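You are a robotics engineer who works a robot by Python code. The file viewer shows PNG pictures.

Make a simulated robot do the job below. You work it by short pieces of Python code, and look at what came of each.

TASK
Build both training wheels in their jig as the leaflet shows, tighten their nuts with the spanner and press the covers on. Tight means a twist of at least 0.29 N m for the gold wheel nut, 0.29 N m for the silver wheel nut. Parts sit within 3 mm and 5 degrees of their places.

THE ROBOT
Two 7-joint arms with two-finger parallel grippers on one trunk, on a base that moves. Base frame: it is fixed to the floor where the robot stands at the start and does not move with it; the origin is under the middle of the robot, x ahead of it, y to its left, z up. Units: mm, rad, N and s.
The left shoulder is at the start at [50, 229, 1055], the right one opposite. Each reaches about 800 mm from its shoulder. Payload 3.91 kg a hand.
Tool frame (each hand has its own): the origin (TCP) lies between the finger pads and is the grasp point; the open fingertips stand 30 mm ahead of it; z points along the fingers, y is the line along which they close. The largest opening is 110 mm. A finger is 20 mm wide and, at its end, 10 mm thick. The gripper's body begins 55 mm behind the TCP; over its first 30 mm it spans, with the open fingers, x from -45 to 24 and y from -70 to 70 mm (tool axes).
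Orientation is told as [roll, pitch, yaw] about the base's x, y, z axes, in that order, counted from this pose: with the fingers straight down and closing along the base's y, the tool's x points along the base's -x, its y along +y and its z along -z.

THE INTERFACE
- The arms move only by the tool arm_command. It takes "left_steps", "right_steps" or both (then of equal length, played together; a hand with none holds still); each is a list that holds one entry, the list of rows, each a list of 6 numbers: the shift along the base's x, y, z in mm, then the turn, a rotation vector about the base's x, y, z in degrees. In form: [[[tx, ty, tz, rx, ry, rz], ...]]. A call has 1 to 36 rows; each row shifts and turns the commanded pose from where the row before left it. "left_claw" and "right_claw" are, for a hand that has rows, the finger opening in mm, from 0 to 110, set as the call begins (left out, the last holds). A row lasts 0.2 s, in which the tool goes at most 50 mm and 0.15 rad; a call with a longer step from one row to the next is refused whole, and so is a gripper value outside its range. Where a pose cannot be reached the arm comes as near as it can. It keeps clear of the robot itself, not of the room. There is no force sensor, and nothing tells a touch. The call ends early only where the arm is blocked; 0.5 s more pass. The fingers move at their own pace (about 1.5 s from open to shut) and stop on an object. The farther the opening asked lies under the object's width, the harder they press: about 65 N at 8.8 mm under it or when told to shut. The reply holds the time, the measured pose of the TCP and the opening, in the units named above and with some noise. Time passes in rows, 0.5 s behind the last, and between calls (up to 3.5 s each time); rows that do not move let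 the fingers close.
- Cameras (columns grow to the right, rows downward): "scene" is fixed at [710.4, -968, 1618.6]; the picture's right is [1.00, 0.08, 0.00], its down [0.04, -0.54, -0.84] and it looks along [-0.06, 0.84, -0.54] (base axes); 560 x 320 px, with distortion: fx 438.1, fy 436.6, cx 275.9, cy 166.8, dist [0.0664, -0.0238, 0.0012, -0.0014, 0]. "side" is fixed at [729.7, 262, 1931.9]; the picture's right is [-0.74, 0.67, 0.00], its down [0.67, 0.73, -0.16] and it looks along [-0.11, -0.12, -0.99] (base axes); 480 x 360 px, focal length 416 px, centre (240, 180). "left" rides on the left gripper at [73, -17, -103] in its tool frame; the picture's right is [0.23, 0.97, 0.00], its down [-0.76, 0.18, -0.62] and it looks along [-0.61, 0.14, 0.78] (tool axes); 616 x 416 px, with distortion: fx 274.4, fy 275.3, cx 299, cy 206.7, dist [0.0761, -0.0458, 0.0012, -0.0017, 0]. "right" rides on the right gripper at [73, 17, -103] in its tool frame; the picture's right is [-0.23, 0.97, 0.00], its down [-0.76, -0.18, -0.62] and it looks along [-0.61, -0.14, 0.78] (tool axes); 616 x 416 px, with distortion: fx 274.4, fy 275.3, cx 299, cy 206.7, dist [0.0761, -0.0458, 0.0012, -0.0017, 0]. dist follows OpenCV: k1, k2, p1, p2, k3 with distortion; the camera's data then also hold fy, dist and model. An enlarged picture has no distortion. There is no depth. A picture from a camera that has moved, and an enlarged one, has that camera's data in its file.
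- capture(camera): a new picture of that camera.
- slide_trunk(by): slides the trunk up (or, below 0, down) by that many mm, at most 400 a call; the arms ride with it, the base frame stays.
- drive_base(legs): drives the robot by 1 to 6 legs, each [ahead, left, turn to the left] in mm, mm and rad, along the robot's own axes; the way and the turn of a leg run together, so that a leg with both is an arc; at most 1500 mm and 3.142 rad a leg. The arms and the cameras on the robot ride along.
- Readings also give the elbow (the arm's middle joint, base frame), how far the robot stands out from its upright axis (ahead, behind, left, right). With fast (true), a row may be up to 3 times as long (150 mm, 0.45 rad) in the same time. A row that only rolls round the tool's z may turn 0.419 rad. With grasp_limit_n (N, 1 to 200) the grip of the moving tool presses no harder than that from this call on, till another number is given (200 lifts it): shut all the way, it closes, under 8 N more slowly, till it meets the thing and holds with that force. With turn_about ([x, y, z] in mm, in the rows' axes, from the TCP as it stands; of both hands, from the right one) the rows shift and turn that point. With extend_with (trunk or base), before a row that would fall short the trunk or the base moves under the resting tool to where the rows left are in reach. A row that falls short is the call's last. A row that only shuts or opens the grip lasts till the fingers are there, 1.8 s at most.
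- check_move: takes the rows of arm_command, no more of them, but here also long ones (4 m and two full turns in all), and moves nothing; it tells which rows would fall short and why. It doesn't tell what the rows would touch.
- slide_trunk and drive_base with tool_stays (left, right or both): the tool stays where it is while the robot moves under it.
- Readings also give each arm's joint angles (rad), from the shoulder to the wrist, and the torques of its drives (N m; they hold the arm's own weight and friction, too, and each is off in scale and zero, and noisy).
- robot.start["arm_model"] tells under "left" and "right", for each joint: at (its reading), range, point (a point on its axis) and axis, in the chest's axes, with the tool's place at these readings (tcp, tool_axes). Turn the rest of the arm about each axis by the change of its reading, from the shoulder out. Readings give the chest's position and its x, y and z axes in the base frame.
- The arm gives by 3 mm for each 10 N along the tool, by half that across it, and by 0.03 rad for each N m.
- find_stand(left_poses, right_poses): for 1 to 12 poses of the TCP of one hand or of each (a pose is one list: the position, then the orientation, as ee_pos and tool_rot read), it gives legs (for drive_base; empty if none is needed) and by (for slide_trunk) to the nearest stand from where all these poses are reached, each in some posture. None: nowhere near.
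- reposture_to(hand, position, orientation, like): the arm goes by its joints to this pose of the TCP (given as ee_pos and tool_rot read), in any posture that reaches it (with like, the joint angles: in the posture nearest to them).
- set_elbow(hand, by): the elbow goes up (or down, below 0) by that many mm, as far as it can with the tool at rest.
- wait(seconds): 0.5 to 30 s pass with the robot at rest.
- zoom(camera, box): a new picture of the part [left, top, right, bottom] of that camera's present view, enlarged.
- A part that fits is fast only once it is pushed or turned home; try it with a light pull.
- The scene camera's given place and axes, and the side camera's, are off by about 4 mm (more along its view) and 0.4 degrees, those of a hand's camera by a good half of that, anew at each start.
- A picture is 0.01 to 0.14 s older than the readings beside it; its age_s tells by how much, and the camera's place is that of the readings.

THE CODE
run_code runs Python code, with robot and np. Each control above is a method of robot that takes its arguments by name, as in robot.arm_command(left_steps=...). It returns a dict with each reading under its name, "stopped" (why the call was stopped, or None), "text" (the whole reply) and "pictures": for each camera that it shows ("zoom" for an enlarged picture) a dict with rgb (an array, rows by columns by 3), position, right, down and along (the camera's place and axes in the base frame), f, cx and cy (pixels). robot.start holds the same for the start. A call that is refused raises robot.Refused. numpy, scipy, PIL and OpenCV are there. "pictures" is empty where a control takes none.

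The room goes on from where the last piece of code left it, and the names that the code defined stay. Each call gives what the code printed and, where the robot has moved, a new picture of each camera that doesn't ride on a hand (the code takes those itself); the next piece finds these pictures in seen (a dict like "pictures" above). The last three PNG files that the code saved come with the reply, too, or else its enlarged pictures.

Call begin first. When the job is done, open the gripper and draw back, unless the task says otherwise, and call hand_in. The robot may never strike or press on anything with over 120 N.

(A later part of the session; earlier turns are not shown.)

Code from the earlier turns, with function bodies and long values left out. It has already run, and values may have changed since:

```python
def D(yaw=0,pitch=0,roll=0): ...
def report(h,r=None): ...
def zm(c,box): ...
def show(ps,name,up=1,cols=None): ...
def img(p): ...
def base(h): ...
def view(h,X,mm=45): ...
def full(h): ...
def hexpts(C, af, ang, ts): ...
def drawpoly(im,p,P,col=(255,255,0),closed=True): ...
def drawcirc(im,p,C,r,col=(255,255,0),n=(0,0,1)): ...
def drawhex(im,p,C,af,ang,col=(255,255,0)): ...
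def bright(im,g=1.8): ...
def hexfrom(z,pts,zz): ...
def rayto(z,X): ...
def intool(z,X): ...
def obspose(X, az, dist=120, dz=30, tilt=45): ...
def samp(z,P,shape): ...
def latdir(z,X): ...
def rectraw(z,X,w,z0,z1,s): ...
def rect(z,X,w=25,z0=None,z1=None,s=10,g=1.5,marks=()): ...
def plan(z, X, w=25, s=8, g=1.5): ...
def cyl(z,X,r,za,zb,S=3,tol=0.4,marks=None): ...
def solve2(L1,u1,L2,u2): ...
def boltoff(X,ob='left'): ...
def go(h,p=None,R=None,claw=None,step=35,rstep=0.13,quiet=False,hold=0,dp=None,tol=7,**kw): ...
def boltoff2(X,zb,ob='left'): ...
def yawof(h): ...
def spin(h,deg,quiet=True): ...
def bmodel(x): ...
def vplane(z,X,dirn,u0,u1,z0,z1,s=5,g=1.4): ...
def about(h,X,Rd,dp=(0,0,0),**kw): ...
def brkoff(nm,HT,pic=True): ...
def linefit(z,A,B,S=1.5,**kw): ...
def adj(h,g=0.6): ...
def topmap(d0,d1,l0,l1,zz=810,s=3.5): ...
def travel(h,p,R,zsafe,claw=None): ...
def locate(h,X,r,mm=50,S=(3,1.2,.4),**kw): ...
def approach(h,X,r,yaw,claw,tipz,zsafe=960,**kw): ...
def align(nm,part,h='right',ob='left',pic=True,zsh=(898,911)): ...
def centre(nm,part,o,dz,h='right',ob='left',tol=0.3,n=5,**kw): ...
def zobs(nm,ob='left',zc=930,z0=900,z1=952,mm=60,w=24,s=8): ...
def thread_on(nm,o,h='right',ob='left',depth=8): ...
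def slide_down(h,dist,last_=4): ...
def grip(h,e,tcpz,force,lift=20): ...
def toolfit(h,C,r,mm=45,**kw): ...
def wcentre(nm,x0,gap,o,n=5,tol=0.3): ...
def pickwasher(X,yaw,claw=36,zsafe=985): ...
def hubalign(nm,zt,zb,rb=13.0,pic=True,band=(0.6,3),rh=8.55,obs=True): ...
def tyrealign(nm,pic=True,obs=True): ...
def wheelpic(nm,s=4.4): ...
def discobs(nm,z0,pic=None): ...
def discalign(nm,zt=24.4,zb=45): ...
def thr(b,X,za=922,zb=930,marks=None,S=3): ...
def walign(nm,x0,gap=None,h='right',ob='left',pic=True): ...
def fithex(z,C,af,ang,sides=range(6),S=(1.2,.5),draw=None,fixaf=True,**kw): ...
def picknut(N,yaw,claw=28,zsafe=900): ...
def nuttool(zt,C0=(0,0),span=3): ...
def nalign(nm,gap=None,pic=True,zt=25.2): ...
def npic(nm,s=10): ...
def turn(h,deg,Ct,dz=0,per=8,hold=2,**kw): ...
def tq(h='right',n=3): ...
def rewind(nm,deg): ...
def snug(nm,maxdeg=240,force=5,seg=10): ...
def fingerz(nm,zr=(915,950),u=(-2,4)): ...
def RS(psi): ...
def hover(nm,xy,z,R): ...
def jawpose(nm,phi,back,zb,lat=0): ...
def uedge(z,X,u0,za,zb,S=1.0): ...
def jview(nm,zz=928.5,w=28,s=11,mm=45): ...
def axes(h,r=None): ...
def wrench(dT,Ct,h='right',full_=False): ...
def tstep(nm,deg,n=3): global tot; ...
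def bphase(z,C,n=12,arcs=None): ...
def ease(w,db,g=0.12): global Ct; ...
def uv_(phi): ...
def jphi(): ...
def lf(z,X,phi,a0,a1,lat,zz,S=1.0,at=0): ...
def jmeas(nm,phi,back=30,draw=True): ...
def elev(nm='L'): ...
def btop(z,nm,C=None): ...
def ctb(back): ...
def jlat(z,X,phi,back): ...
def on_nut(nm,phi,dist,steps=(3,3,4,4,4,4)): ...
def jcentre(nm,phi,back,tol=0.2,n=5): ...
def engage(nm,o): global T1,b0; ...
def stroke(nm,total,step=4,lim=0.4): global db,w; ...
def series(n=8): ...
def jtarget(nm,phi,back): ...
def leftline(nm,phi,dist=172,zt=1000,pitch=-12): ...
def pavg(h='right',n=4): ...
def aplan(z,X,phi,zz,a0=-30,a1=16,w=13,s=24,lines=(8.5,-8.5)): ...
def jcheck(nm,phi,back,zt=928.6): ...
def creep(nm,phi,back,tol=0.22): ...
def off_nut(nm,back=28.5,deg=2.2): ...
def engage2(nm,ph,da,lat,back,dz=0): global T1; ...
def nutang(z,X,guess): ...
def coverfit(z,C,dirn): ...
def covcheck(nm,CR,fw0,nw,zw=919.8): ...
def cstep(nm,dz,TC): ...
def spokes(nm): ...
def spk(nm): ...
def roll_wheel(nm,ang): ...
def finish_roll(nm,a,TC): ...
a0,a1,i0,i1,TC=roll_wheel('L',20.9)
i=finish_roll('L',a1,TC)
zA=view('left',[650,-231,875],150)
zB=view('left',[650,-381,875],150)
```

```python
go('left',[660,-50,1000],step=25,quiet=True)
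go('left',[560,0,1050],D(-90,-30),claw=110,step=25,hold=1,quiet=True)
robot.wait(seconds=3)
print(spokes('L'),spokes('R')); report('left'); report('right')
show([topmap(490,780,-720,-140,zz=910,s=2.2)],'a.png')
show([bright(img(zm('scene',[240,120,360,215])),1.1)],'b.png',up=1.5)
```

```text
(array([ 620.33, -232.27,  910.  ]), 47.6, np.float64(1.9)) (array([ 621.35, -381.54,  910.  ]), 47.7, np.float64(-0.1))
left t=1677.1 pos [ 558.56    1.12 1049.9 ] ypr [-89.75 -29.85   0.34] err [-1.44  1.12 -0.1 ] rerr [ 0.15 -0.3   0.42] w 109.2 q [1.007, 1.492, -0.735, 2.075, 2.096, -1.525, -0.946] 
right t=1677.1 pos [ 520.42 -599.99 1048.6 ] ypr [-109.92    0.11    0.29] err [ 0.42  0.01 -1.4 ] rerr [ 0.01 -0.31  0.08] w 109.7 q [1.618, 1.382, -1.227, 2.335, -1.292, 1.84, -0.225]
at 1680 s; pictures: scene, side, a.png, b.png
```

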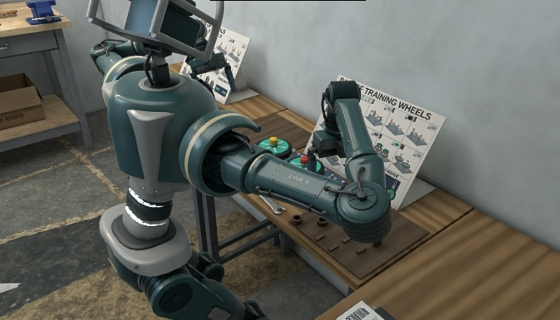

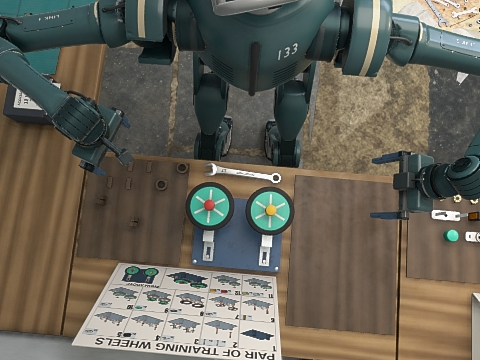

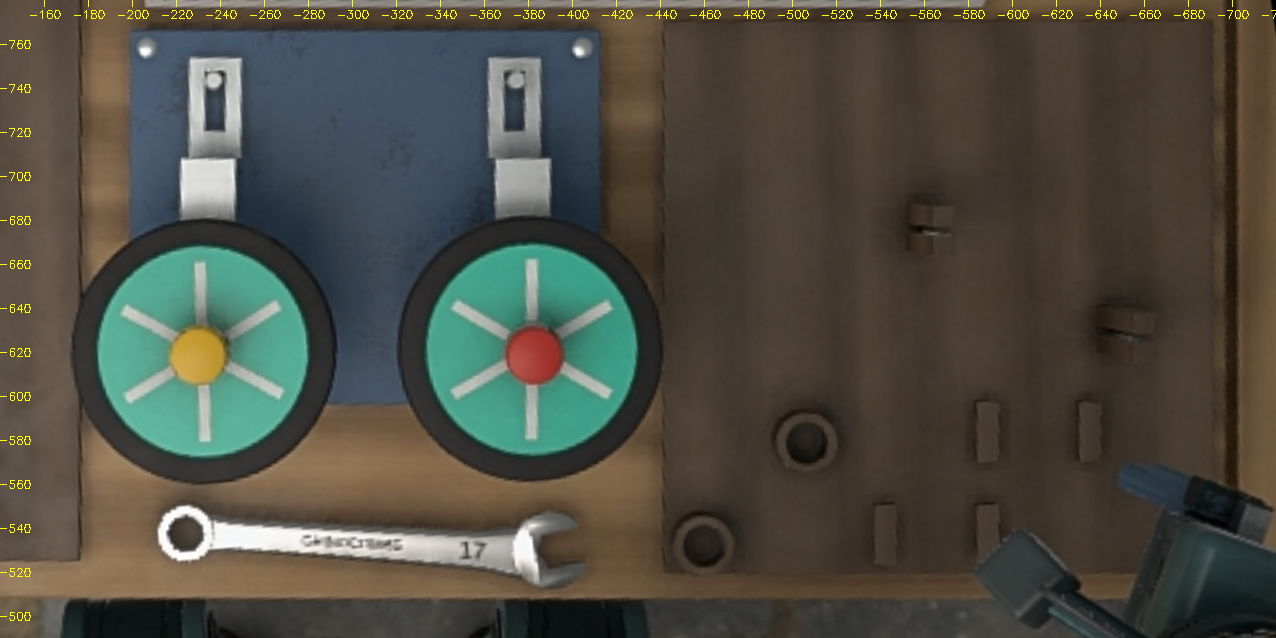

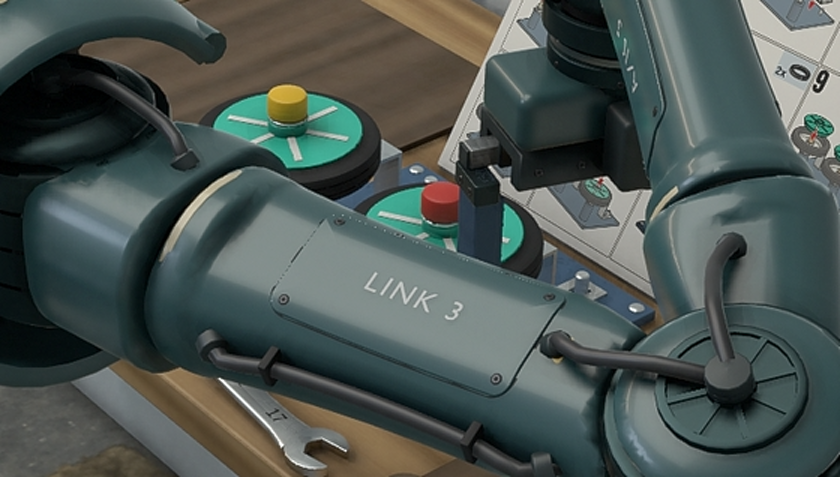

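Request:
hand_in()

```text
Handed in.
```

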